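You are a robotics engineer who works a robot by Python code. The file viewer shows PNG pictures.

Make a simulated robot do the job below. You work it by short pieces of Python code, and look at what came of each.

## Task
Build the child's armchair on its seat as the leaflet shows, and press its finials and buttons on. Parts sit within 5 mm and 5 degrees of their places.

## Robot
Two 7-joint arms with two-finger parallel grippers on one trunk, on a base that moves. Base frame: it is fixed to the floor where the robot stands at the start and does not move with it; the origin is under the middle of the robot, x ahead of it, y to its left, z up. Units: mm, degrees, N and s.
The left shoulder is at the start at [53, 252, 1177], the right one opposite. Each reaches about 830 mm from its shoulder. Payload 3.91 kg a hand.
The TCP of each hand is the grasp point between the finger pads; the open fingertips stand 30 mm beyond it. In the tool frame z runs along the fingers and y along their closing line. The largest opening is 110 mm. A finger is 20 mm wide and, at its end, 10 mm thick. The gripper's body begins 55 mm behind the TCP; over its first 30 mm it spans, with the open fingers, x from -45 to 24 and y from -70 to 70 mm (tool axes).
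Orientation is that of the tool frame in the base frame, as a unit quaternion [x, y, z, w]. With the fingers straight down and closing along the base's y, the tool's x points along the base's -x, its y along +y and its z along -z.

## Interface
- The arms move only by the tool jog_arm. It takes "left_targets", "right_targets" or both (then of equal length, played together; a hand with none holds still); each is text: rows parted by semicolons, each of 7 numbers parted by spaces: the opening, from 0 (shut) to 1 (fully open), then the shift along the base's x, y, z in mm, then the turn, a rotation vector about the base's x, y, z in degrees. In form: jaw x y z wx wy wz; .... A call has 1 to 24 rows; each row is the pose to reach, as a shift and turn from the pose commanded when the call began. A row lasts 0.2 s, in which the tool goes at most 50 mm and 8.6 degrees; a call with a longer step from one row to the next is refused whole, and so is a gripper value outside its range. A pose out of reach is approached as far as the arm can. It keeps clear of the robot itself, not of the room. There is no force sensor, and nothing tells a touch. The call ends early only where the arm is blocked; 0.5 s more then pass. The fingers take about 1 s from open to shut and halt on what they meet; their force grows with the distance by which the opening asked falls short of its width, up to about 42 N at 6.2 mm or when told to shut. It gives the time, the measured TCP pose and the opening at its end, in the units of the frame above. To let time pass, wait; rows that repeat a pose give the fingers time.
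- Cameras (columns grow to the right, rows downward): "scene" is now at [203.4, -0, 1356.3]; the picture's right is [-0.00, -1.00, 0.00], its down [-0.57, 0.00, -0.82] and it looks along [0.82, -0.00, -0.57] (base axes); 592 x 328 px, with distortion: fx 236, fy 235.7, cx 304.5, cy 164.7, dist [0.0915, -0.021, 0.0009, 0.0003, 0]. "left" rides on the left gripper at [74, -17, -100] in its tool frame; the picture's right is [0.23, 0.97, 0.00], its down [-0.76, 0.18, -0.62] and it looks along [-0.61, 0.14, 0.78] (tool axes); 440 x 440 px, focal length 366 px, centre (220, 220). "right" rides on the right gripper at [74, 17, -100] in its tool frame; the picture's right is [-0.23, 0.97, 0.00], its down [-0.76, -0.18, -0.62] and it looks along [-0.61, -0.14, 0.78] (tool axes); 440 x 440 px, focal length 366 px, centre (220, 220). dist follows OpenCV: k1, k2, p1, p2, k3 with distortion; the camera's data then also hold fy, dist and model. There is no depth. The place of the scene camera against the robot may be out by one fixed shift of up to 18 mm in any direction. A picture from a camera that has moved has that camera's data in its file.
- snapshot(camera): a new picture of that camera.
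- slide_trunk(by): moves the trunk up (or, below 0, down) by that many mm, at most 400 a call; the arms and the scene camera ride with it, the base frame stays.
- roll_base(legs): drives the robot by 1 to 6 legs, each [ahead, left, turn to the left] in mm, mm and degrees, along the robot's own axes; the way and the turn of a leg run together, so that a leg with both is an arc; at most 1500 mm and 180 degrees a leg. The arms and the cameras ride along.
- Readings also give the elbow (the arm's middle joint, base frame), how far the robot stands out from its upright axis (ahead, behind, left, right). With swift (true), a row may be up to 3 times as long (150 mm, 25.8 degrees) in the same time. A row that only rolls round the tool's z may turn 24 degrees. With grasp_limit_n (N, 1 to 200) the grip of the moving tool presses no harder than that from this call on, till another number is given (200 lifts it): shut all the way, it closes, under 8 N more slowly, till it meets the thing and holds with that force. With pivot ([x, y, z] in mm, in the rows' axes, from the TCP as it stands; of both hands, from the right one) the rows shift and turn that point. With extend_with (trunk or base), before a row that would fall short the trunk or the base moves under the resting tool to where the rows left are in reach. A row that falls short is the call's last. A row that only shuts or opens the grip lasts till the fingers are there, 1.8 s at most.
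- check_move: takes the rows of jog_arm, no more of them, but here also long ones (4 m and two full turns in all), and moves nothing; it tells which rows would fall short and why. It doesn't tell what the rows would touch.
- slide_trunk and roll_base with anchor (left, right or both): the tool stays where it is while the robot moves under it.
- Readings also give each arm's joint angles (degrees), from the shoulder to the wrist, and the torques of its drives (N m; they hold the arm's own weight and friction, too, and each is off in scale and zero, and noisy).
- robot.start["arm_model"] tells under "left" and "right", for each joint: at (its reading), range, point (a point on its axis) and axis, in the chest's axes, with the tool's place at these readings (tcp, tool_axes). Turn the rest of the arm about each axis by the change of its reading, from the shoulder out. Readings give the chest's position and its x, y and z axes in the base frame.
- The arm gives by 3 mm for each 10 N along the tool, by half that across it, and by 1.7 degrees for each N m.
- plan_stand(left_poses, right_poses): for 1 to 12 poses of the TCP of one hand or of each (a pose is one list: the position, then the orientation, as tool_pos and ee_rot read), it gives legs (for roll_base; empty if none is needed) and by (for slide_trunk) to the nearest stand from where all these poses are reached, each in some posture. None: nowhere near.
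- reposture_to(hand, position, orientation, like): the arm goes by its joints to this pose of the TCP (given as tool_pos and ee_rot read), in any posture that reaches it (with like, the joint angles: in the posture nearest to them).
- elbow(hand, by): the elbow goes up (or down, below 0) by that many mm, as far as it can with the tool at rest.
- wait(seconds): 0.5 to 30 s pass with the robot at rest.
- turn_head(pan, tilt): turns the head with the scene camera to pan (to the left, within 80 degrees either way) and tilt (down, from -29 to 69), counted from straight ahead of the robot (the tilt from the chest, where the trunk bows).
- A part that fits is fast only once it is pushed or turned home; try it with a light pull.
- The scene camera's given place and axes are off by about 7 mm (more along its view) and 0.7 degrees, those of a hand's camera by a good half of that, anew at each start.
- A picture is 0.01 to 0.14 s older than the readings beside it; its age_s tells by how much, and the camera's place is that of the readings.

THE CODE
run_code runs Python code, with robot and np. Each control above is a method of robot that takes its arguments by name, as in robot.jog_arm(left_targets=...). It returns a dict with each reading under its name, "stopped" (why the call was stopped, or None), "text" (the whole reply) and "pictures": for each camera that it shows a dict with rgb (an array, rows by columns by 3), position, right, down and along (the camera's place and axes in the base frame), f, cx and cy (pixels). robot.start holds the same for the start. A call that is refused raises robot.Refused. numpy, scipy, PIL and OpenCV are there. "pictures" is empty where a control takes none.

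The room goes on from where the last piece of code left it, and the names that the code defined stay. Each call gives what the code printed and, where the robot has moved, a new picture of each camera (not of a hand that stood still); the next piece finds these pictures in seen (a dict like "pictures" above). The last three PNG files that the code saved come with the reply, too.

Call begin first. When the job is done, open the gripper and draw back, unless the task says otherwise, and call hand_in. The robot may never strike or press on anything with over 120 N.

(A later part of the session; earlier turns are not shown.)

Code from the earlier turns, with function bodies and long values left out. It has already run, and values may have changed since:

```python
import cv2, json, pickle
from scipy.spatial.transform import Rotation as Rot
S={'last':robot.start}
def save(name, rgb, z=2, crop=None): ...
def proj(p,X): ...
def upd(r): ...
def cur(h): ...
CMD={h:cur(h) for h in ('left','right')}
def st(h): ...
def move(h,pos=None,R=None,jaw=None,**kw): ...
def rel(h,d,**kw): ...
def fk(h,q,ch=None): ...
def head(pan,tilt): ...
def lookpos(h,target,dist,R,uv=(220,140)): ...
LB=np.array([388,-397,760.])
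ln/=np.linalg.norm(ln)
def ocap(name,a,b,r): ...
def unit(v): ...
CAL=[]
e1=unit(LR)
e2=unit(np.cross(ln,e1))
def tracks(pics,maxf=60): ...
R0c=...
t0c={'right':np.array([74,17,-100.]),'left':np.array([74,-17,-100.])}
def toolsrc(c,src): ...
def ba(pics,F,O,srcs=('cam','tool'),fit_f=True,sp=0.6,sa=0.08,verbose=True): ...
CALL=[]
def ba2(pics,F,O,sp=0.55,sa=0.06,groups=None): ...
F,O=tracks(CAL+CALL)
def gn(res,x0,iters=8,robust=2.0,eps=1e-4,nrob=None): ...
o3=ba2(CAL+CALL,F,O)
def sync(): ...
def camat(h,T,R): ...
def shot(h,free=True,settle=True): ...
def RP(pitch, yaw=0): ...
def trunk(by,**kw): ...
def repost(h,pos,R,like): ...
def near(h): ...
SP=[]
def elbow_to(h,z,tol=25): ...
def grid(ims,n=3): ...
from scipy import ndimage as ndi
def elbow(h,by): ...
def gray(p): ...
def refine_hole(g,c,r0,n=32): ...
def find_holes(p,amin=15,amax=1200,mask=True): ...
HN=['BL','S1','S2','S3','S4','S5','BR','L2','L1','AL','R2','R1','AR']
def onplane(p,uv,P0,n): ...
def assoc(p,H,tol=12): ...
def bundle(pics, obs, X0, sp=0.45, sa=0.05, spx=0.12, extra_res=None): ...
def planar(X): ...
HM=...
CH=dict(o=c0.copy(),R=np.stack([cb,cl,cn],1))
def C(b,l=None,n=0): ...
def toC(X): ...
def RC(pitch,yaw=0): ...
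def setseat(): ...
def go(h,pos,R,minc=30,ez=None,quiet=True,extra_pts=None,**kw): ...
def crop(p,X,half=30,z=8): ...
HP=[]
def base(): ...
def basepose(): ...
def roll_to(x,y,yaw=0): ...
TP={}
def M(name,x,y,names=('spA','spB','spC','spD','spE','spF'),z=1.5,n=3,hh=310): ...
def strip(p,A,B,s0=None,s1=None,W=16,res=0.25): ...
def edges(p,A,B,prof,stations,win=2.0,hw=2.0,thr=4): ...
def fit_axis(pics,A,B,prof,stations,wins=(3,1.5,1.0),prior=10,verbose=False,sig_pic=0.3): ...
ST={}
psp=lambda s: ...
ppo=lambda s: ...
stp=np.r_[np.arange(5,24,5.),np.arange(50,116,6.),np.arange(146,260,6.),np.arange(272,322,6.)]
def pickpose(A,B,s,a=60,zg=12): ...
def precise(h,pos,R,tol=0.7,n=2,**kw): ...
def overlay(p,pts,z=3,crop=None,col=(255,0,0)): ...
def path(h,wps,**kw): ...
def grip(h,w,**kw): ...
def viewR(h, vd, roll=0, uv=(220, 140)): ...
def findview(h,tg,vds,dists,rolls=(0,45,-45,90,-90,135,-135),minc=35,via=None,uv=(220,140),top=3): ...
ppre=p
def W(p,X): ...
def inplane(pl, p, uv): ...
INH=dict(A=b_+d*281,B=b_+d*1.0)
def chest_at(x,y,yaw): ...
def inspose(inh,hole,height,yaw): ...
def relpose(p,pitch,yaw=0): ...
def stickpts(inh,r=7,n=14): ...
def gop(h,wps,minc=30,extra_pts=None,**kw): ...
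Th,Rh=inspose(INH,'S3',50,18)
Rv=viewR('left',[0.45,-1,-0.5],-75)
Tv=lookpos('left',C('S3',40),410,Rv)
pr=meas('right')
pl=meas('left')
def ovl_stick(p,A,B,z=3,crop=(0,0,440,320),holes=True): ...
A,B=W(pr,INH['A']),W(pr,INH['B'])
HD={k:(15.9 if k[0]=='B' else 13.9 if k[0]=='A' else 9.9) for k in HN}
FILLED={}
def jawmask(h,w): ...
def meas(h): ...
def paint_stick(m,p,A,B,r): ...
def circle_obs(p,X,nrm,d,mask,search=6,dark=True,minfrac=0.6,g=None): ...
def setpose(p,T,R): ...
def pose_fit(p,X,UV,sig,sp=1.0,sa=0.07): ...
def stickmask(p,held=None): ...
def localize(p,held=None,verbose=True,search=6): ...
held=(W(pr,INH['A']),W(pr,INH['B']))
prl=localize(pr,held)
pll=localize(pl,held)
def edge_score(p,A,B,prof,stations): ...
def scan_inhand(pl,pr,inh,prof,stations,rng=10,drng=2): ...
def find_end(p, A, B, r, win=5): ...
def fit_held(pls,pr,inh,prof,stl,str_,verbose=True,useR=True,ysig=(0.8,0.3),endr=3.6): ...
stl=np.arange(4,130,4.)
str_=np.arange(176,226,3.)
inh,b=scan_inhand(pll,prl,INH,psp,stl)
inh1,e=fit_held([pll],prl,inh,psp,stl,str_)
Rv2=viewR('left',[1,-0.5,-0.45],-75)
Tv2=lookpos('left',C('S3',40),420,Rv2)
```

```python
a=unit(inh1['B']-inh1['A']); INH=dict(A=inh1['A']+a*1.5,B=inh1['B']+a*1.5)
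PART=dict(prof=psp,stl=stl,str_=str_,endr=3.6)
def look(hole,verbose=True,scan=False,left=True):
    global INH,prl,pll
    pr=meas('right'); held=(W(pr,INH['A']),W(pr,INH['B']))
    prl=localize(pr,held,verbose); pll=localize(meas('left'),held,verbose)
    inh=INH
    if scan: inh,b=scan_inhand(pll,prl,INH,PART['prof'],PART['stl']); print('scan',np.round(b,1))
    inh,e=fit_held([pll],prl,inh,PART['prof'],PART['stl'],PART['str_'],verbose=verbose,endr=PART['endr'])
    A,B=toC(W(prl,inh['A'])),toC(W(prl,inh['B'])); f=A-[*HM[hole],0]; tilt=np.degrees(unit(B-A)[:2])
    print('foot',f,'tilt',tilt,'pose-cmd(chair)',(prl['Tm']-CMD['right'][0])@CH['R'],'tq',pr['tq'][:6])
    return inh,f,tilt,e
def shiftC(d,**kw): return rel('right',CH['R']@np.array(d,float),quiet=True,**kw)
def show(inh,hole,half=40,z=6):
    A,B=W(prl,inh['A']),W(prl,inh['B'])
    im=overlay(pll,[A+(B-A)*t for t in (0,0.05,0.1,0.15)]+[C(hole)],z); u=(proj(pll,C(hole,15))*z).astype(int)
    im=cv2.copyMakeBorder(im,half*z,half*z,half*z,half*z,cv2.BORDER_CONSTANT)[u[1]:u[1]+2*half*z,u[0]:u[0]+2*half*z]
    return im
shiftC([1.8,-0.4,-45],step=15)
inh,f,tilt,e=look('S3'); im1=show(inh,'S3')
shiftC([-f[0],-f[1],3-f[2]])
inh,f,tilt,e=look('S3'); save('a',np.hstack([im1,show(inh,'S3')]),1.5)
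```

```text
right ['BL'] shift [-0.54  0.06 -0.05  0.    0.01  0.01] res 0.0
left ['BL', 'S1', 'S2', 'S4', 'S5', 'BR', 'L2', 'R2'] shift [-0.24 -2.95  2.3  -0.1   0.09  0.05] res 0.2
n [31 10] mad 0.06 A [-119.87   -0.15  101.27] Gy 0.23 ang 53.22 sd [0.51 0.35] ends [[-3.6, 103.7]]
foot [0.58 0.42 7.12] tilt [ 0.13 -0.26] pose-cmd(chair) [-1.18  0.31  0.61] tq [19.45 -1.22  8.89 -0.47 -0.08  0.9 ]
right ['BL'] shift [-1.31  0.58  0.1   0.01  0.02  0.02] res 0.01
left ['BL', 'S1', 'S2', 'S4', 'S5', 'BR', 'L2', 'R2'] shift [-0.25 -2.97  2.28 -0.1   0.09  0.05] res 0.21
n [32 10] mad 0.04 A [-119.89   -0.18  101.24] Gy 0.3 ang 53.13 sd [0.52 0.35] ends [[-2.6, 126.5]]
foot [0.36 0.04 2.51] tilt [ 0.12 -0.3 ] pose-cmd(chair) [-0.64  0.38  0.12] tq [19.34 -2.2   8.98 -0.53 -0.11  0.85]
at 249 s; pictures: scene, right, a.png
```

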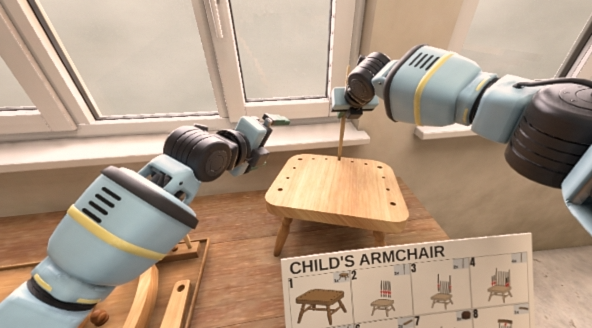

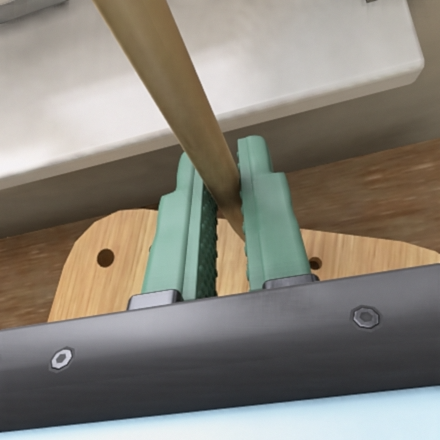

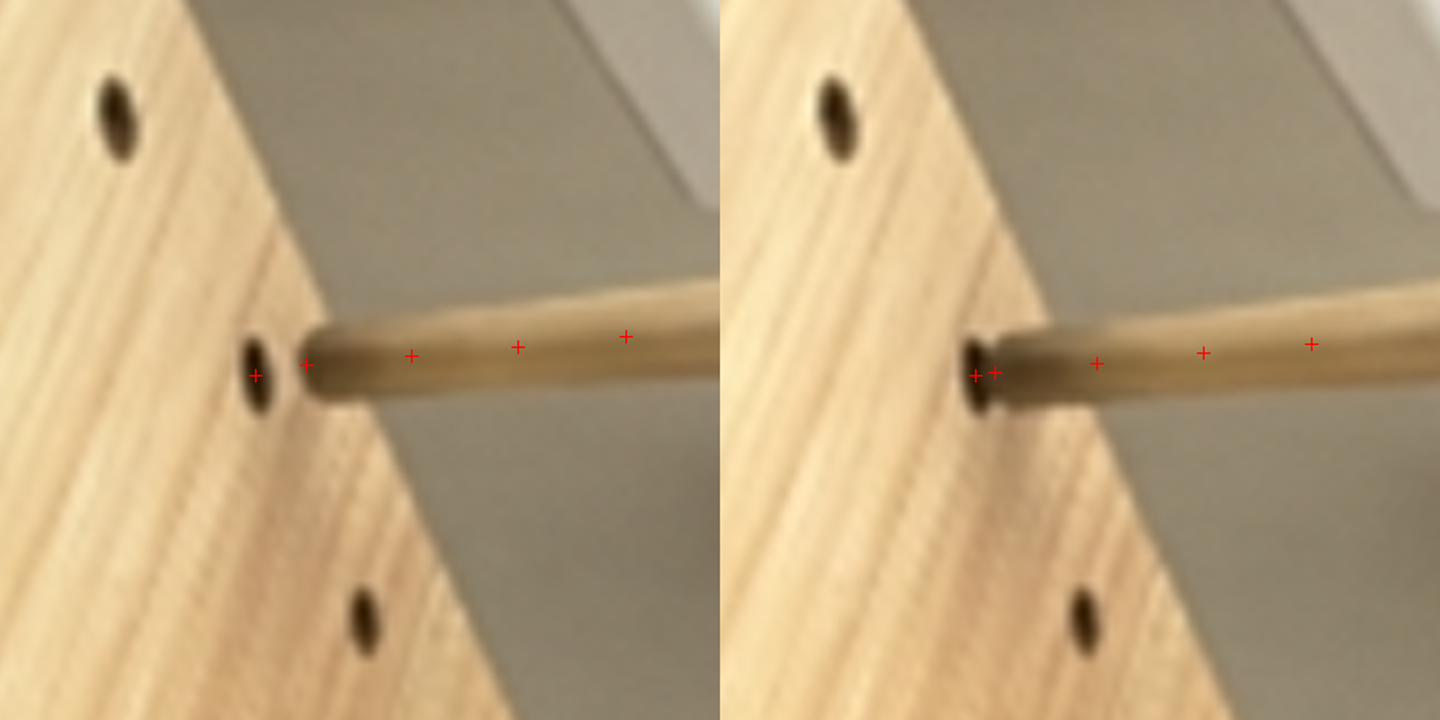

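```python
def tq(h='right',n=4):
    o=[]
    for i in range(n):
        r=upd(robot.wait(seconds=0.5)); o.append(r[h+'_joint torques'])
    return np.mean(o,0)
def force(dt,h='right'):
    # force on the tool (base frame) from a change of the drives' torques, acting at the TCP
    p,R,pts,axs=fk(h,S['last'][h+'_joint angles']); J=np.cross(axs,p-pts)/1000
    w=1/np.array([.6,.6,.4,.4,.12,.12,.12]); return -np.linalg.lstsq(J*w[:,None],dt*w,rcond=None)[0]
t0_=tq(); ims=[]
shiftC([-0.25,0,-4.5],step=3)
inh,f,tilt,e=look('S3',False); ims.append(show(inh,'S3')); print('F',force(tq()-t0_)@CH['R'])
shiftC([0,0,-3],step=3)
inh,f,tilt,e=look('S3',False); ims.append(show(inh,'S3')); print('F',force(tq()-t0_)@CH['R'])
save('a',np.hstack(ims),1.5)
```

```text
foot [ 0.05 -0.21 -1.41] tilt [ 0.15 -0.32] pose-cmd(chair) [-0.78 -0.03  0.7 ] tq [19.2  -2.26  9.1  -0.42 -0.09  0.87]
F [ 0.07  0.12 -0.05]
foot [ 0.16 -0.01 -4.18] tilt [ 0.11 -0.24] pose-cmd(chair) [-0.94  0.33  0.94] tq [19.25 -1.03  9.05 -0.54 -0.12  0.78]
F [0.05 0.22 0.05]
at 258 s; pictures: scene, right, a.png
```

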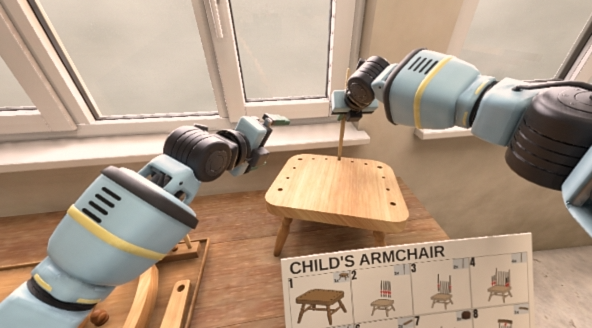

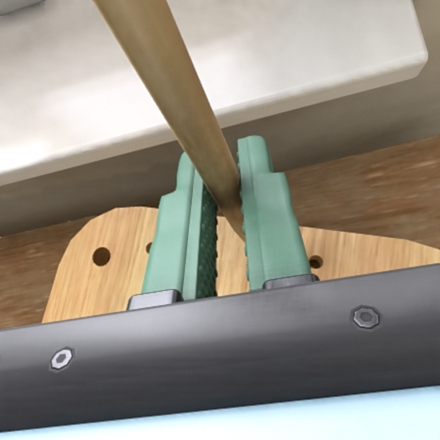

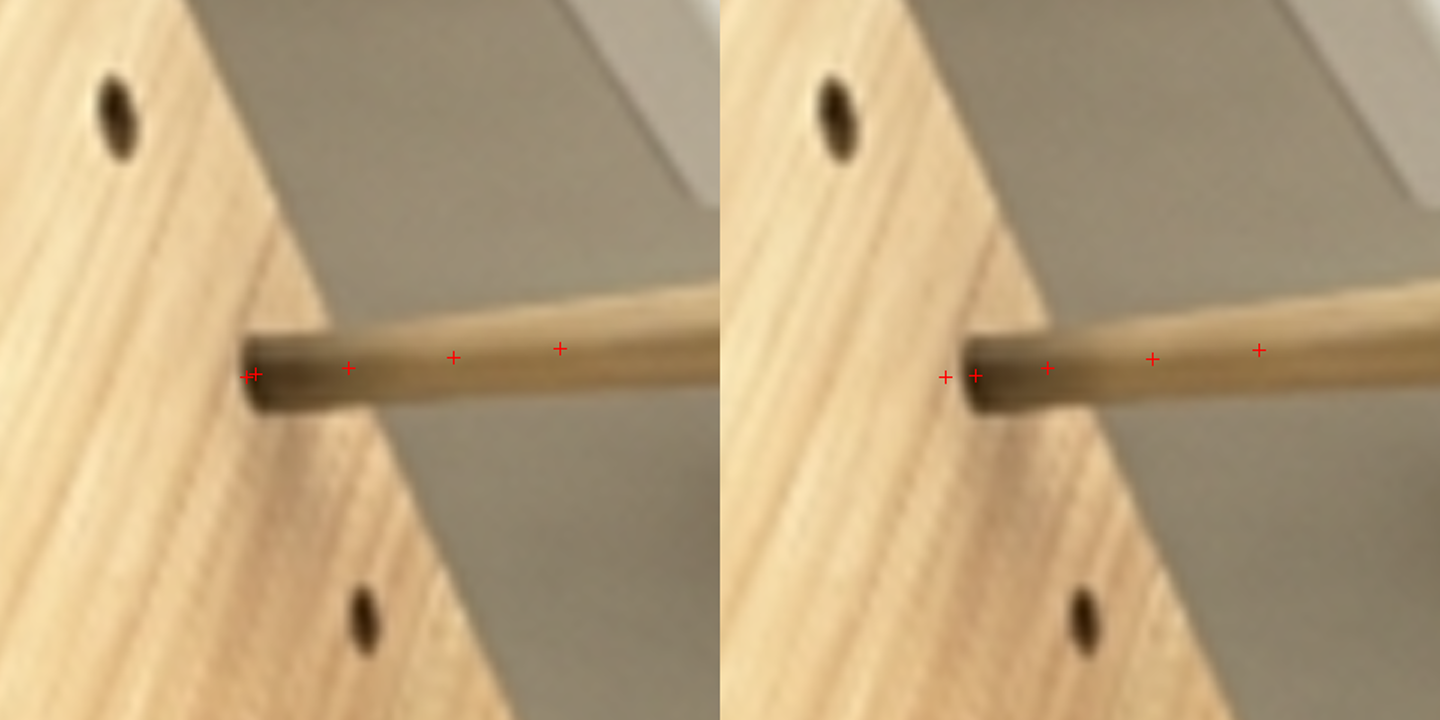

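```python
def push(dist,step,fmax,t0,dirv=None,h='right',flat=8,verbose=True):
    dirv=-CH['R'][:,2] if dirv is None else unit(dirv); done=0; F=np.zeros(3); log=[]
    while done<dist-1e-6:
        s=min(step,dist-done)
        ok=rel(h,dirv*s,quiet=True,step=5); done+=s
        ta=np.array(S['last'][h+'_joint torques']); t=(tq(h,1)+ta)/2; F=force(t-t0,h)@CH['R']
        log.append((round(done,1),np.round(F,1).tolist(),round(float((cur(h)[0]-CMD[h][0])@-dirv),1)))
        if not ok or abs(F[2])>fmax or np.linalg.norm(F[:2])>flat: break
    if verbose:
        for l in log: print(l)
    return done,F
d,F=push(28,2,8,t0_)
inh,f,tilt,e=look('S3',False); save('a',show(inh,'S3'),1.5)
```

```text
(2, [0.6, 0.6, 0.3], 0.8)
(4, [0.8, 0.6, 0.2], 0.6)
(6, [0.2, 0.5, 0.0], 0.7)
(8, [0.3, 0.6, -0.2], -0.1)
(10, [-0.0, 0.5, -0.1], 0.8)
(12, [-0.3, 0.4, -0.1], 0.4)
(14, [-0.9, 0.0, 0.4], 1.1)
(16, [-0.3, 0.2, -0.1], 0.8)
(18, [0.2, 0.5, -0.2], 0.4)
(20, [0.2, 0.3, 0.0], 1.4)
(22, [-0.0, 0.5, 2.1], 1.1)
(24, [1.3, 1.0, 4.5], 3.0)
(26, [1.7, 1.4, 7.0], 6.0)
(28, [2.3, 2.1, 10.9], 6.8)
foot [  0.19   0.51 -25.41] tilt [-0.4  -0.51] pose-cmd(chair) [-2.51 -0.14  7.57] tq [11.38 -1.46  5.04  0.92  0.72 -0.76]
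at 273 s; pictures: scene, right, a.png
```

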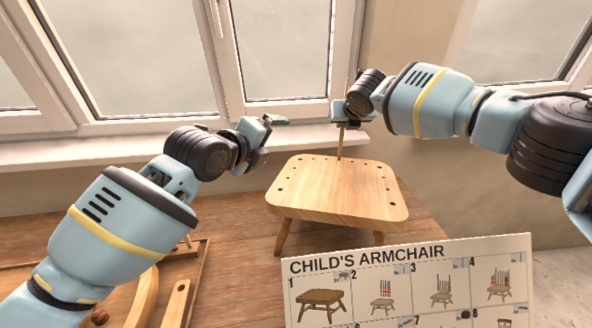

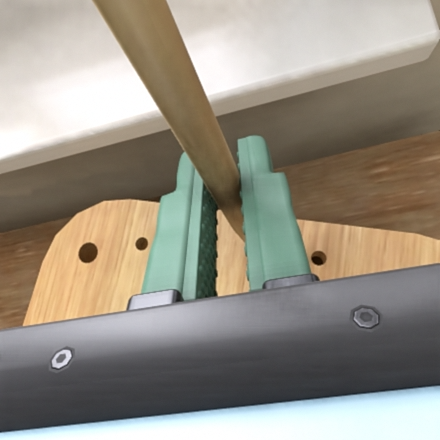

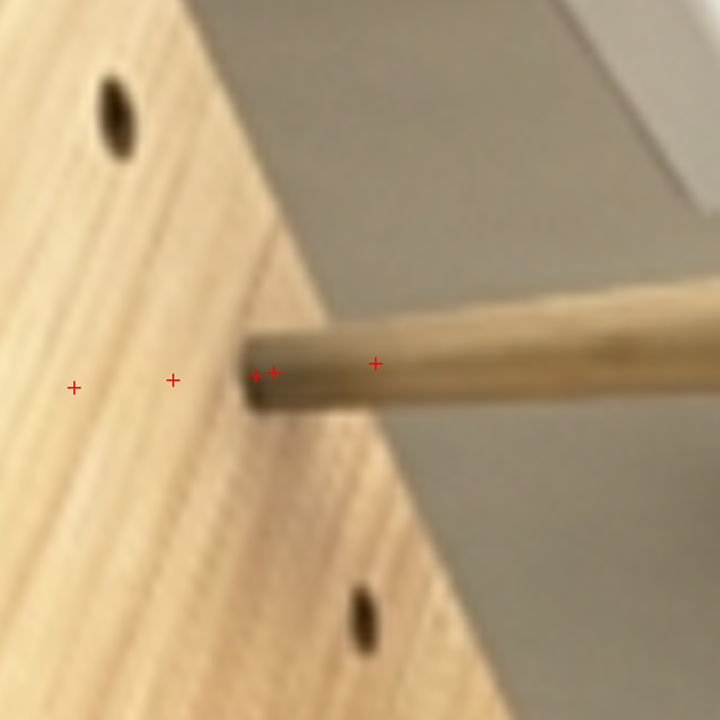

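```python
shiftC([1.5,0.5,0])
d,F=push(12,2,25,t0_,dirv=CH['R']@[0.24,0.08,-1])
inh,f,tilt,e=look('S3',False); save('a',show(inh,'S3'),1.5); print(inh, INH)
```

```text
(2, [1.5, 1.4, 11.8], 9.4)
(4, [1.4, 2.0, 14.1], 11.3)
(6, [2.2, 2.7, 16.8], 13.3)
(8, [4.4, 4.1, 20.5], 15.2)
(10, [5.4, 4.7, 21.3], 16.9)
(12, [6.4, 5.1, 23.8], 19.5)
foot [  0.18   0.62 -25.39] tilt [ 0.76 -0.16] pose-cmd(chair) [-3.92 -0.63 19.18] tq [ 2.17 -2.45 -0.13  2.69  1.65 -2.87]
{'A': array([-122.54,   -0.17,   97.67]), 'B': array([107.21,   0.32, -62.57])} {'A': array([-119.91,   -0.34,  101.21]), 'B': array([104.14,   0.76, -66.72])}
at 280 s; pictures: scene, a.png
```

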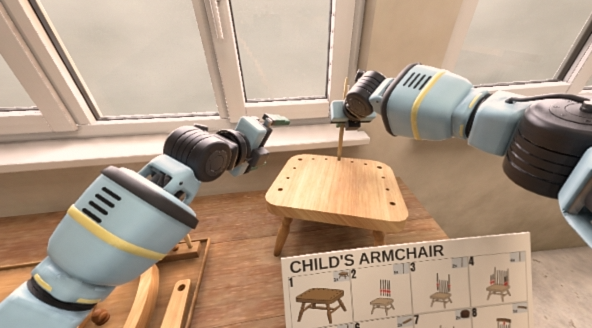

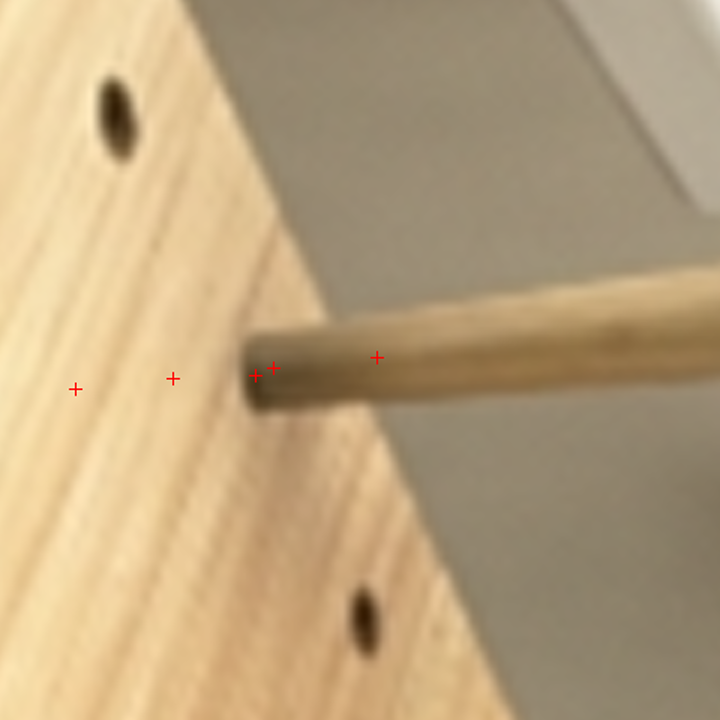

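```python
shiftC([-1.5-12*0.24*0.97,-0.5-12*0.08,11.6+6.8],step=5)
inh,f,tilt,e=look('S3',False); print(force(tq()-t0_)@CH['R'])
d,F=push(4,1,4,t0_,dirv=CH['R'][:,2])
inh,f,tilt,e=look('S3',False); save('a',show(inh,'S3'),1.5)
```

```text
foot [ -0.27   0.12 -25.33] tilt [ 0.76 -0.19] pose-cmd(chair) [0.25 0.47 0.95] tq [18.84 -2.13  9.25 -0.69  0.04  0.49]
[4.07 2.32 1.71]
(1, [4.8, 2.9, 0.7], 1.2)
(2, [5.0, 2.4, -1.4], 0.8)
(3, [2.9, 1.3, -0.5], 0.3)
(4, [3.4, 1.4, -0.9], -0.5)
foot [  0.11  -0.28 -21.54] tilt [ 0.46 -0.11] pose-cmd(chair) [-0.49  0.13  0.75] tq [19.41 -1.62  9.25 -0.27  0.08  0.58]
at 289 s; pictures: scene, right, a.png
```

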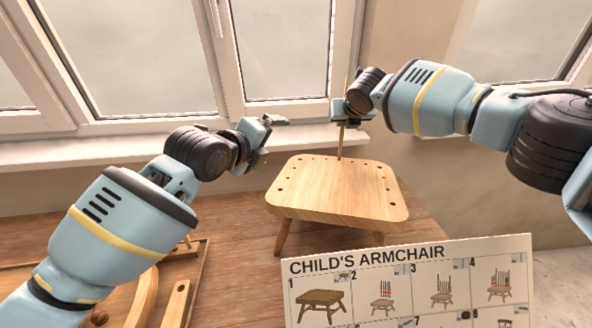

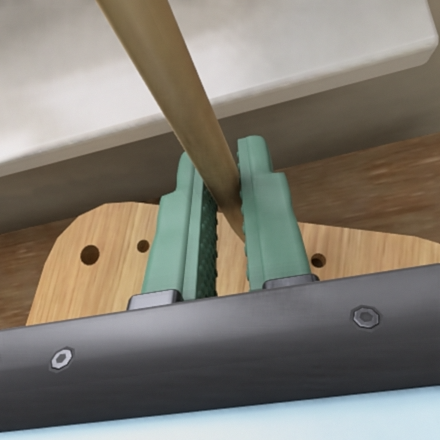

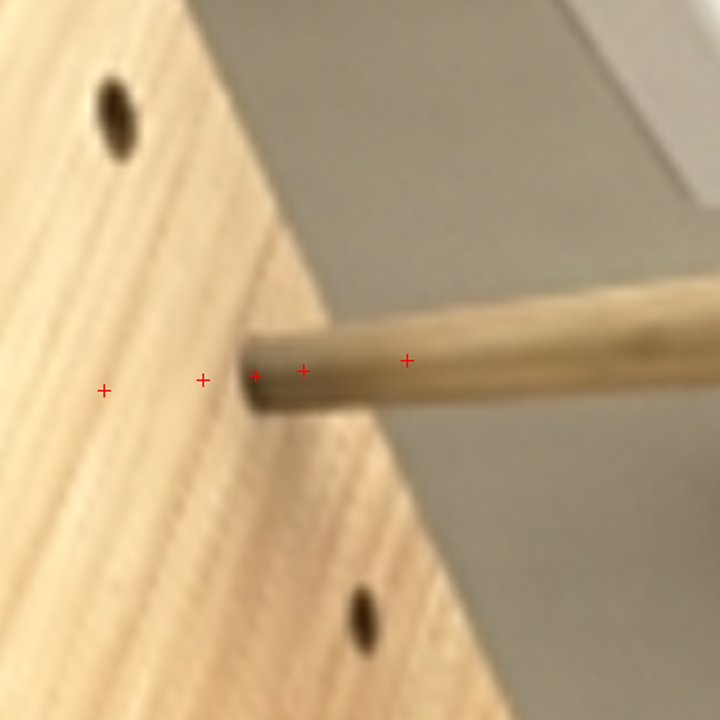

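```python
d,F=push(8,2,3.5,t0_)
print(grip('right',26))
R_=CMD['right'][1]
rel('right',R_.apply([0,0,-45])+[0,0,10],step=12,quiet=True)
rel('right',[-60,10,40],quiet=True)
FILLED['S3']=(255,6.5); ocap('S3',C('S3',0),C('S3',255),9)
pr=localize(meas('right')); pl=localize(meas('left'))
A,B,_=fit_axis([pr,pl],C('S3',-25),C('S3',255),psp,np.arange(35,272,5.),wins=(8,4,2,1.2),verbose=True,sig_pic=0.15); print(toC(A)-[*HM['S3'],0],toC(B)-[*HM['S3'],0])
save('a',ovl_stick(pr,A,B),1);save('b',ovl_stick(pl,A,B),1)
```

```text
(2, [4.1, 1.9, 0.5], 0.3)
(4, [4.1, 2.1, 2.1], 0.7)
(6, [4.1, 2.2, 5.2], 2.6)
26.1
right ['BL', 'S2', 'S5', 'BR', 'L2', 'L1'] shift [ 0.61  0.27  0.31 -0.   -0.02  0.02] res 0.11
left ['BL', 'S1', 'S2', 'S4', 'S5', 'BR', 'L2', 'R2'] shift [-0.59 -2.54  1.33 -0.04  0.08  0.05] res 0.23
n [21 20] mad 0.06 picoff [ 0. -0.] sd [0.36 0.21 0.35 0.21]
[  4.12   1.95 -25.  ] [  5.28  -0.1  255.  ]
at 296 s; pictures: scene, right, a.png, b.png
```

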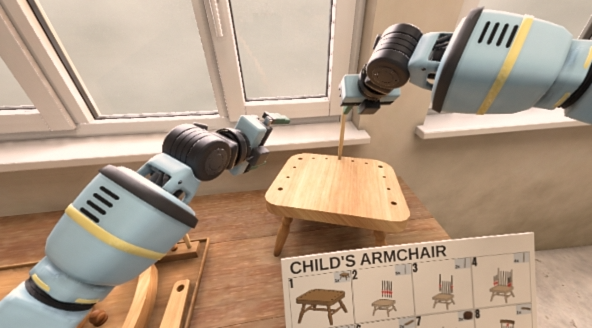

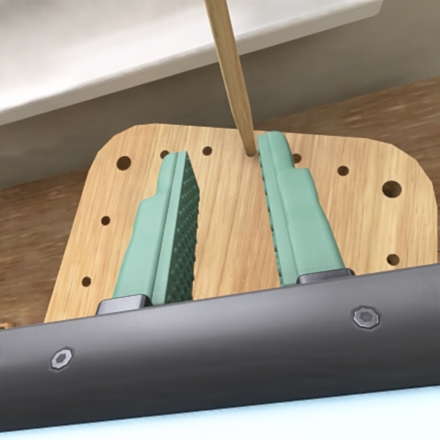

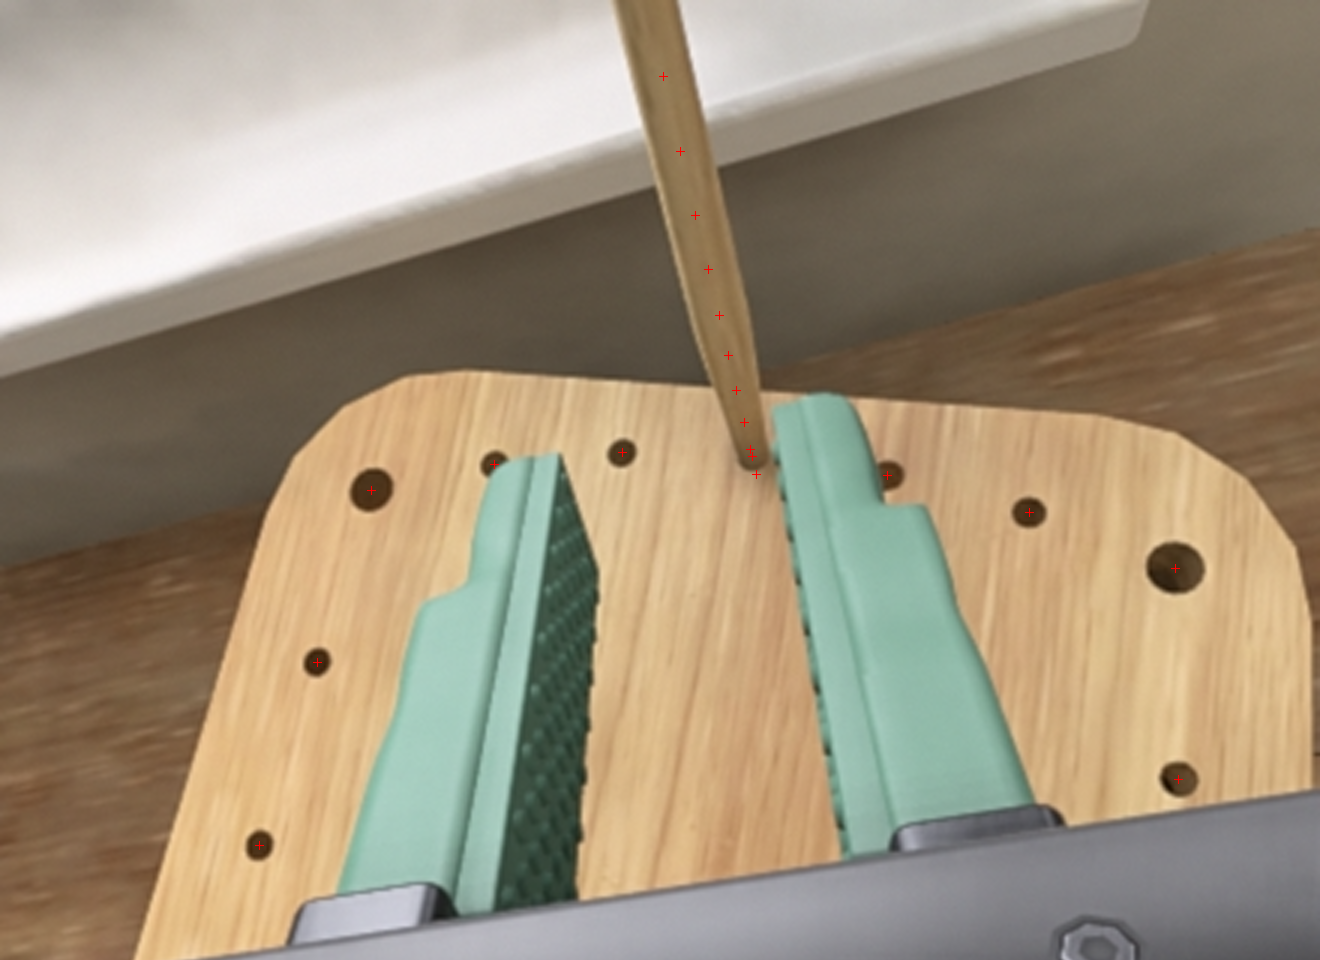

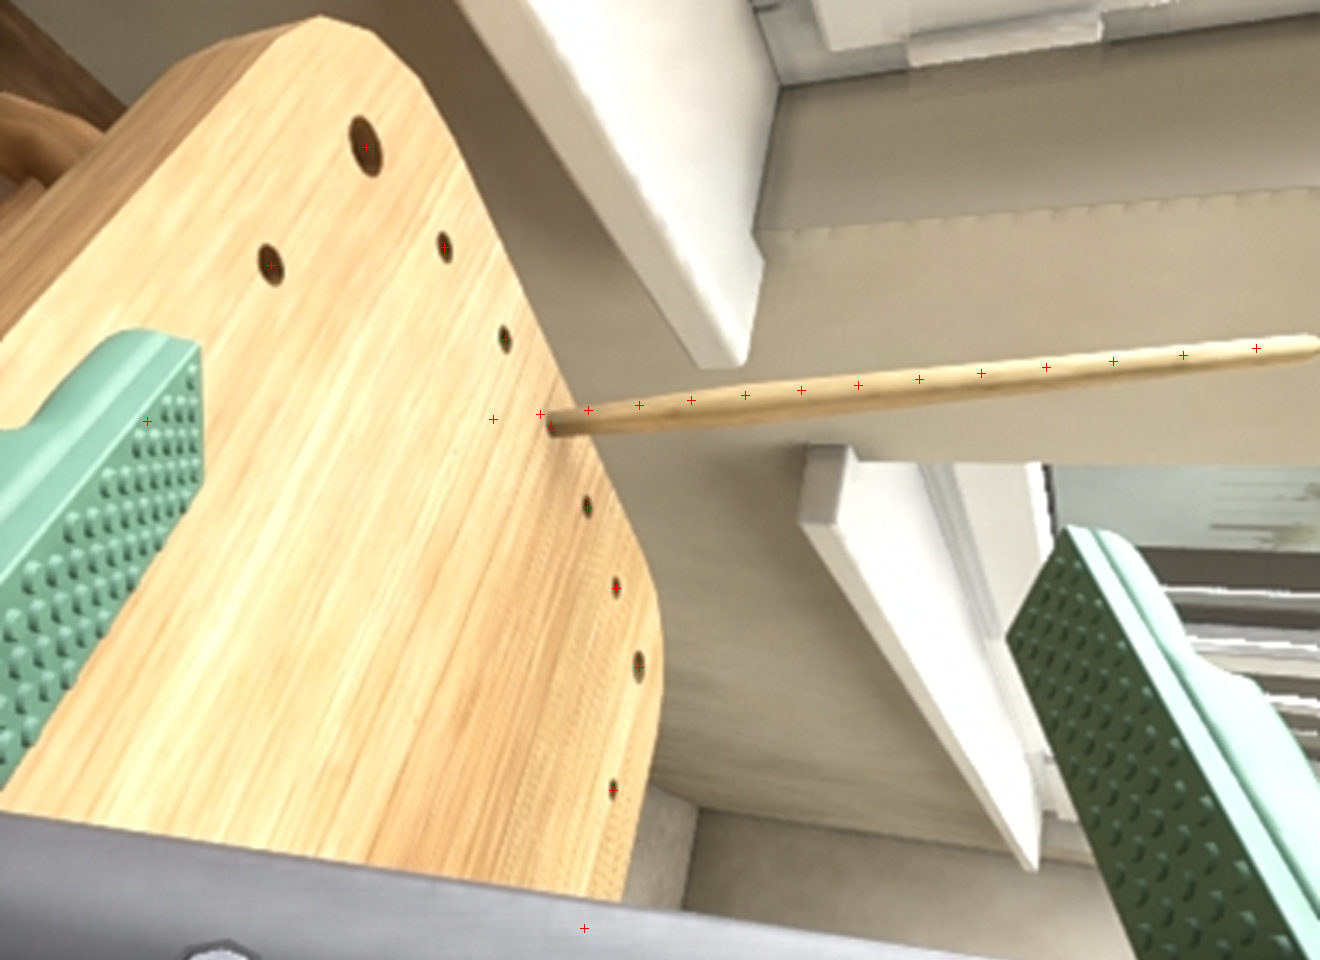

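```python
grip('right',110)
CS=[pl,pll]
LH=(CMD['left'][0].copy(),CMD['left'][1])
for tg,vd,d,ro in [(C(-90,100,0),[0.3,-0.5,-1],270,0),(C(-60,90,0),[0.6,-0.6,-0.8],300,-45),(C(-100,90,0),[0.1,-0.4,-1],260,-90),(C(-80,100,0),[0.5,-0.2,-1],280,-30),(C(-80,100,0),[0.8,-0.5,-0.5],330,-90),(C(-90,100,0),[0.2,-0.3,-1],260,-135)]:
    R=viewR('left',vd,ro); T=lookpos('left',tg,d,R)
    if not len(CS)-2:
        go('right',[720,-760,1200],RP(45,10))
    if gop('left',[(T,R)],minc=30): CS.append(meas('left'))
gop('left',[relpose([450,290,1170],45)])
for tg,vd,d,ro in [(C(-90,-90,0),[0.3,0.4,-1],280,0),(C(-90,-80,0),[0.3,0.1,-1],280,90),(C(-90,-90,0),[0.5,0.7,-0.6],340,60),(C(-80,-60,0),[0.1,0.1,-1],300,135),(C(-70,0,0),[1,0,-0.6],420,90),(C(-90,0,0),[0.5,0,-1],380,0)]:
    R=viewR('right',vd,ro); T=lookpos('right',tg,d,R)
    if gop('right',[(T,R)],minc=30): CS.append(meas('right'))
CSL=[localize(setpose(p,p.get('Traw',p['Tm']),p['R'])) for p in CS]
save('a',grid([p['rgb'][:320] for p in CS],4),1)
```

```text
REFUSED {'err': 27.2, 'margin': 0, 'q': array([ 106.,   -1.,  -78.,   50.,   90.,  -40., -172.]), 'near': {'seat': 71, 'leaf': 150, 'sill': 189, 'rack': 191}}
REFUSED {'err': 175.8, 'margin': 0, 'q': array([ 118.,  -23.,  -63.,    2.,   57.,  -67., -128.]), 'near': {'seat': 53, 'leaf': 94, 'S3': 138, 'sill': 216}}
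REFUSED {'err': 40.0, 'margin': 0, 'q': array([ 108.,  -23.,  -76.,   39.,   32.,  -71., -105.]), 'near': {'seat': 58, 'leaf': 83, 'S3': 148, 'crest': 218}}
REFUSED {'err': 0.0, 'margin': 16, 'q': array([ 86.,  -7., -66.,  86.,   5., -87., -42.]), 'near': {'seat': 17, 'leaf': 41, 'crest': 175, 'S3': 199}}
REFUSED {'err': 270.8, 'margin': 0, 'q': array([119., -23., -67.,   2.,  48., -92., -68.]), 'near': {'seat': 50, 'leaf': 83, 'S3': 106, 'sill': 172}}
REFUSED {'err': 45.6, 'margin': 0, 'q': array([  91.,   80.,  -63.,   94.,  112.,  -50., -172.]), 'near': {'seat': 93, 'leaf': 105, 'S3': 184, 'sill': 247}}
REFUSED {'err': 31.0, 'margin': 0, 'q': array([ 125.,   13.,  -94.,   10.,   86., -115.,  -42.]), 'near': {'S3': 32, 'leaf': 57, 'seat': 87, 'wall': 159}}
REFUSED {'err': 5.9, 'margin': 0, 'q': array([ 133.,   44., -104.,  138.,   55., -115.,   18.]), 'near': {'leaf': 25, 'seat': 56, 'S3': 257, 'table': 261}}
left ['BL', 'S1', 'S2', 'S4', 'S5', 'BR', 'L2', 'R2'] shift [-0.48 -2.58  1.41  0.01  0.04  0.  ] res 0.2
left ['BL', 'S1', 'S2', 'S4', 'S5', 'BR', 'L2', 'R2'] shift [-0.28 -2.61  1.58 -0.01  0.01  0.  ] res 0.14
left ['BL', 'S1', 'S2', 'S4', 'L2', 'L1', 'AL'] shift [ 0.51 -2.74  0.49 -0.03  0.06  0.06] res 0.17
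right ['S1', 'S2', 'S4', 'S5', 'BR', 'R2', 'R1', 'AR'] shift [ 0.6   0.7  -0.1  -0.06  0.03 -0.07] res 0.16
right ['BL', 'S1', 'S2', 'S4', 'S5', 'BR', 'L2', 'L1', 'R2', 'R1', 'AR'] shift [ 0.51  1.47  2.46 -0.02  0.17 -0.05] res 0.17
right ['BL', 'S1', 'S2', 'S4', 'S5', 'BR', 'L2', 'L1', 'R2', 'R1', 'AR'] shift [ 0.51 -0.59 -0.46 -0.05  0.06 -0.02] res 0.13
at 315 s; pictures: scene, right, left, a.png
```

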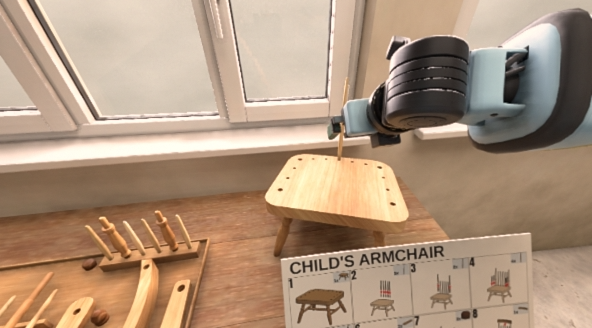

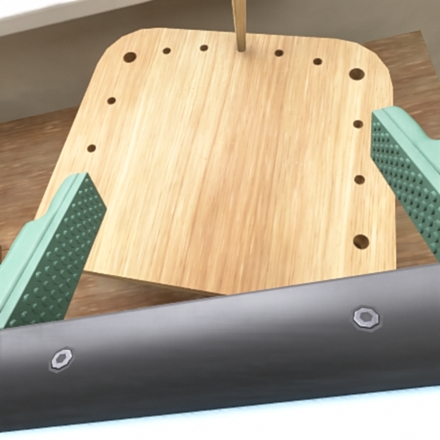

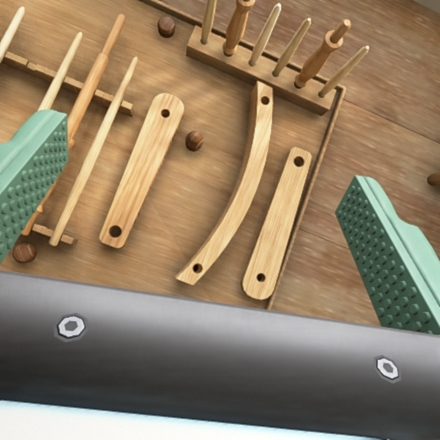

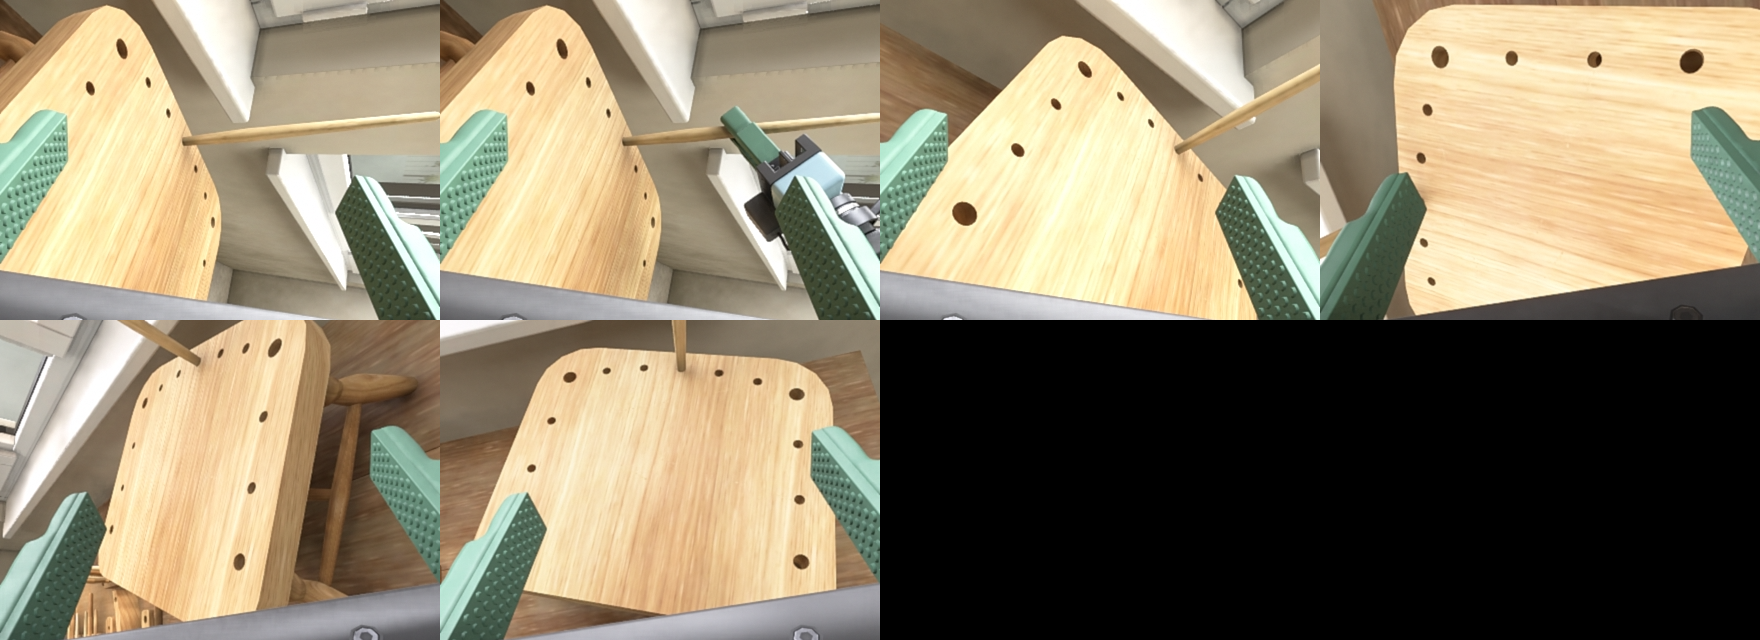

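```python
_F=dict(FILLED); FILLED.clear()
for p in SP+[p for k,p in HP]: p['mask']=jawmask('right',110)
SPL=[localize(p,verbose=False) for p in SP+[p for k,p in HP]]
FILLED.update(_F)
seatpics=[p for p in SPL+CSL[:1]+CSL[2:] if p['nh']>=1]
lp=CAL+CALL
def rawpose(c):
    a,b=toolsrc(c,'cam'),c['tool']; return (a[0]+b[0])/2,Rot.concatenate([a[1],b[1]]).mean()
allraw=lp+[p['raw'] for p in seatpics]; n=len(allraw); nl=len(lp)
T0=np.array([rawpose(c)[0] for c in allraw]); R0=Rot.concatenate([rawpose(c)[1] for c in allraw]); hi=np.array([0 if c['h']=='right' else 1 for c in allraw])
Tcmd=np.array([c['cmd'][0] for c in lp])
Rc0=Rot.concatenate([R0c[c['h']] for c in allraw]); tc0=np.array([t0c[c['h']] for c in allraw])
so=np.array([(nl+i,*HM[k],*uv) for i,p in enumerate(seatpics) for k,uv in p['hobs']]); SI=so[:,0].astype(int)
I=O[:,0].astype(int);K=O[:,1].astype(int);m=len(F_) if False else int(K.max()+1)
f0=o3[5]
def unpack(x): return x[:12].reshape(2,6),x[12:18].reshape(2,3),x[18:21],x[21:28],x[28:28+6*n].reshape(n,6),x[28+6*n:].reshape(m,2)
def res(x):
    he,off,pl_,ch,ps,f=unpack(x); T=T0+ps[:,:3];R=Rot.from_rotvec(ps[:,3:],degrees=True)*R0
    Rc=(R*Rc0*Rot.from_rotvec(he[hi,3:],degrees=True)).as_matrix(); Tc=T+R.apply(tc0+he[hi,:3])
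    X=LB+f[:,:1]*e1+f[:,1:]*e2+(pl_[0]+pl_[1]*(f[:,:1]-210)/100+pl_[2]*(f[:,1:]-150)/100)*ln
    Y=np.einsum('nij,ni->nj',Rc[I],X[K]-Tc[I]); r1=(365.6*Y[:,:2]/Y[:,2:]+219.5-O[:,2:])/0.12
    Xs=CH['o']+ch[:3]+(np.c_[so[:,1:3],np.zeros(len(so))]*(1+ch[6]/100))@(Rot.from_rotvec(ch[3:6],degrees=True).as_matrix()@CH['R']).T
    Y=np.einsum('nij,ni->nj',Rc[SI],Xs-Tc[SI]); r2=(365.6*Y[:,:2]/Y[:,2:]+219.5-so[:,3:])/0.1
    return np.r_[r1.ravel()*keep,r2.ravel(),(ps/np.array([.45]*3+[.045]*3)).ravel(),((T[:nl]-Tcmd-off[hi[:nl]])/0.45).ravel(),(he/np.array([3,3,3,.5,.5,.5])).ravel(),(f-f0).ravel()/100]
x0=np.r_[o3[0].ravel(),o3[1].ravel(),o3[2],np.zeros(7+6*n),f0.ravel()]
keep=np.ones(2*len(O)); s=gn(res,x0,iters=5)
keep=np.repeat(np.abs(s.r[:2*len(O)].reshape(-1,2)).max(1)<4,2)*1.0; s=gn(res,s.x,iters=4)
he,off,pl_,ch,ps,f=unpack(s.x); print(keep.mean(),'he',he,'sd',s.sd[:12],'chair',ch,s.sd[21:28]); print(ps[nl:]); print(ps[:nl].std(0))
```

```text
0.9903560830860534 he [[-0.36 -2.7   1.61 -0.3  -0.09  0.13]
 [-1.79  2.66  3.28  0.35  0.16  0.04]] sd [0.25 0.16 0.37 0.02 0.02 0.03 0.25 0.17 0.39 0.02 0.02 0.03] chair [ 1.09  0.11 -2.28  0.06 -0.15  0.    0.33] [0.22 0.19 0.33 0.03 0.03 0.03 0.1 ]
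[[-0.45  0.46 -0.33  0.02 -0.   -0.01]
 [ 0.14  0.13 -0.04  0.01 -0.01  0.01]
 [ 0.58 -0.26 -0.22 -0.01 -0.01  0.01]
 [ 0.07 -0.31  0.32 -0.03 -0.01  0.02]
 [-0.79  0.86 -0.49  0.01  0.01 -0.01]
 [ 0.08  0.8  -0.23  0.01  0.01  0.  ]
 [-0.16  0.67  0.62  0.01 -0.    0.05]
 [ 0.81 -0.27  0.83 -0.04  0.   -0.02]
 [-0.23  0.25  0.23  0.01 -0.   -0.02]
 [ 0.06  0.01 -0.81 -0.   -0.   -0.01]
 [-0.37 -0.31  0.26  0.01  0.02  0.01]
 [ 0.11 -0.98  0.09  0.    0.01  0.07]
 [ 0.43  0.15 -0.26  0.   -0.02 -0.04]
 [-0.13 -0.48  0.95  0.02  0.03 -0.02]
 [-0.04 -0.45 -0.44 -0.03  0.   -0.01]]
[0.44 0.42 0.41 0.04 0.03 0.03]
at 315 s; pictures: none, as the robot has not moved
```

```python
HE={'right':he[0].copy(),'left':he[1].copy()}
CH=dict(o=CH['o']+ch[:3],R=Rot.from_rotvec(ch[3:6],degrees=True).as_matrix()@CH['R'])
HM={k:(b*1.0025,l*1.0025) for k,(b,l) in HM.items()}; setseat(); ocap('S3',C('S3',0),C('S3',255)+CH['R'][:,0]*5,8)
for k in TP: TP[k]=setpose(TP[k],TP[k]['T'],TP[k]['R'])
spP=[TP[k] for k in ('spA','spB','spC','spD','spE','spF')]
pre2=[setpose(ppre,ppre['Tm'],ppre['R'])]
for k in ST:
    A,B=ST[k]; A=A.copy();B=B.copy(); A[2]=B[2]=795
    if k[:2]=='sp': A,B,_=fit_axis(spP,A,B,psp,np.arange(6,272,6.))
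    else: A,B,_=fit_axis(spP,A,B,ppo,stp)
    ST[k]=(A,B); print(k,A,B)
print(CH)
```

```text
sp1 [497.7  350.82 800.7 ] [776.16 335.16 796.31]
sp2 [491.21 272.01 798.07] [770.61 255.03 796.05]
sp3 [488.54 231.99 796.29] [768.62 215.1  796.82]
sp4 [486.45 191.92 796.2 ] [766.3  174.81 795.54]
sp5 [481.73 113.25 796.94] [760.86  93.53 793.15]
poL [493.79 311.62 798.47] [822.63 291.85 794.77]
poR [483.36 152.77 795.97] [814.19 130.62 793.37]
{'o': array([ 914.31, -630.39,  938.95]), 'R': array([[ 0.92,  0.39,  0.1 ],
       [-0.38,  0.92, -0.04],
       [-0.11,  0.  ,  0.99]])}
at 315 s; pictures: none, as the robot has not moved
```

```python
ax_=unit([1,-0.0607,0]); lat=np.cross([0,0,1],ax_)
for i,k in enumerate(['sp1','poL','sp2','sp3','sp4','poR','sp5']):
    A=np.array([488.3,232.0,795.8])+lat*40*(3-i); ST[k]=(A,A+ax_*(280 if k[0]=='s' else 331))
def lateral_fit(p,A,B,prof,stations):
    for win in (3,1.5):
        L=np.linalg.norm(B-A); u=unit(np.cross([0,0,1],B-A)); e,m=edges(p,A,B,prof,stations,win)
        if len(e)<6: print('few edges',len(e)); return A,B
        t=e[:,0]/L; Am=np.c_[(1-t),t]*(m@u); w=np.ones(len(e))
        for it in range(5):
            x=np.linalg.solve((Am*w[:,None]).T@Am+np.eye(2)*0.01,(Am*w[:,None]).T@e[:,1]); w=1/(1+((e[:,1]-Am@x)/0.15)**2)
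        A=A+u*x[0];B=B+u*x[1]
    return A,B
def carry(h,inh=None,z=1230,pitch=38,pre=[]):
    if h=='left': return gop('left',pre+[relpose([450,290,1170],45)])
    return gop('right',pre+[relpose([470,-250,z],pitch)],extra_pts=None if inh is None else stickpts(inh),minc=20)
def pick_long(name,s,a=60,wopen=24):
    global INH
    A,B=ST[name]; prof=psp if name[0]=='s' else ppo; sts=np.arange(6,272,5.) if name[0]=='s' else stp
    T,R=pickpose(A,B,s,a)
    if not gop('right',[(T+[-20,0,220],RP(80,0),wopen/110),(T+[0,0,110],R),(T+[0,0,45],R)],minc=25): return False
    p=precise('right',T+[0,0,30],R,n=2,tol=0.9)
    A2,B2=lateral_fit(p,A,B,prof,sts); print('lateral fix',(A2-A)@lat,(B2-B)@lat)
    T,R2=pickpose(A2,B2,s,a); d=T-p['Tm']
    move('right',CMD['right'][0]+[d[0],d[1],0],R2*p['R'].inv()*CMD['right'][1],quiet=True)
    t0=tq(n=1); rel('right',[0,0,d[2]],step=10,quiet=True)
    p=meas('right'); A2,B2=lateral_fit(p,A2,B2,prof,sts)
    INH=dict(A=p['R'].inv().apply(A2-p['Tm']),B=p['R'].inv().apply(B2-p['Tm'])); print('before closing',INH,'F',force(p['tq']-t0))
    w=grip('right',0); print('width',w)
    rel('right',[0,0,12],step=4,quiet=True); rel('right',[0,0,70],step=25,quiet=True)
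    INH['A'][1]=INH['B'][1]=0
    return w>5
carry('right'); roll_to(110,400,12); head(-15,50)
print(pick_long('sp4',148))
p=meas('right'); save('a',ovl_stick(p,W(p,INH['A']),W(p,INH['B']),holes=False),0.7)
```

```text
base [114.5, 391.4, 11.9] None []
lateral fix 0.6950912963994051 0.26259275334795085
before closing {'A': array([-128.88,   -0.24,   86.45]), 'B': array([113.85,  -0.  , -53.15])} F [0.55 0.54 0.65]
width 10.9
True
at 338 s; pictures: scene, right, left, a.png
```

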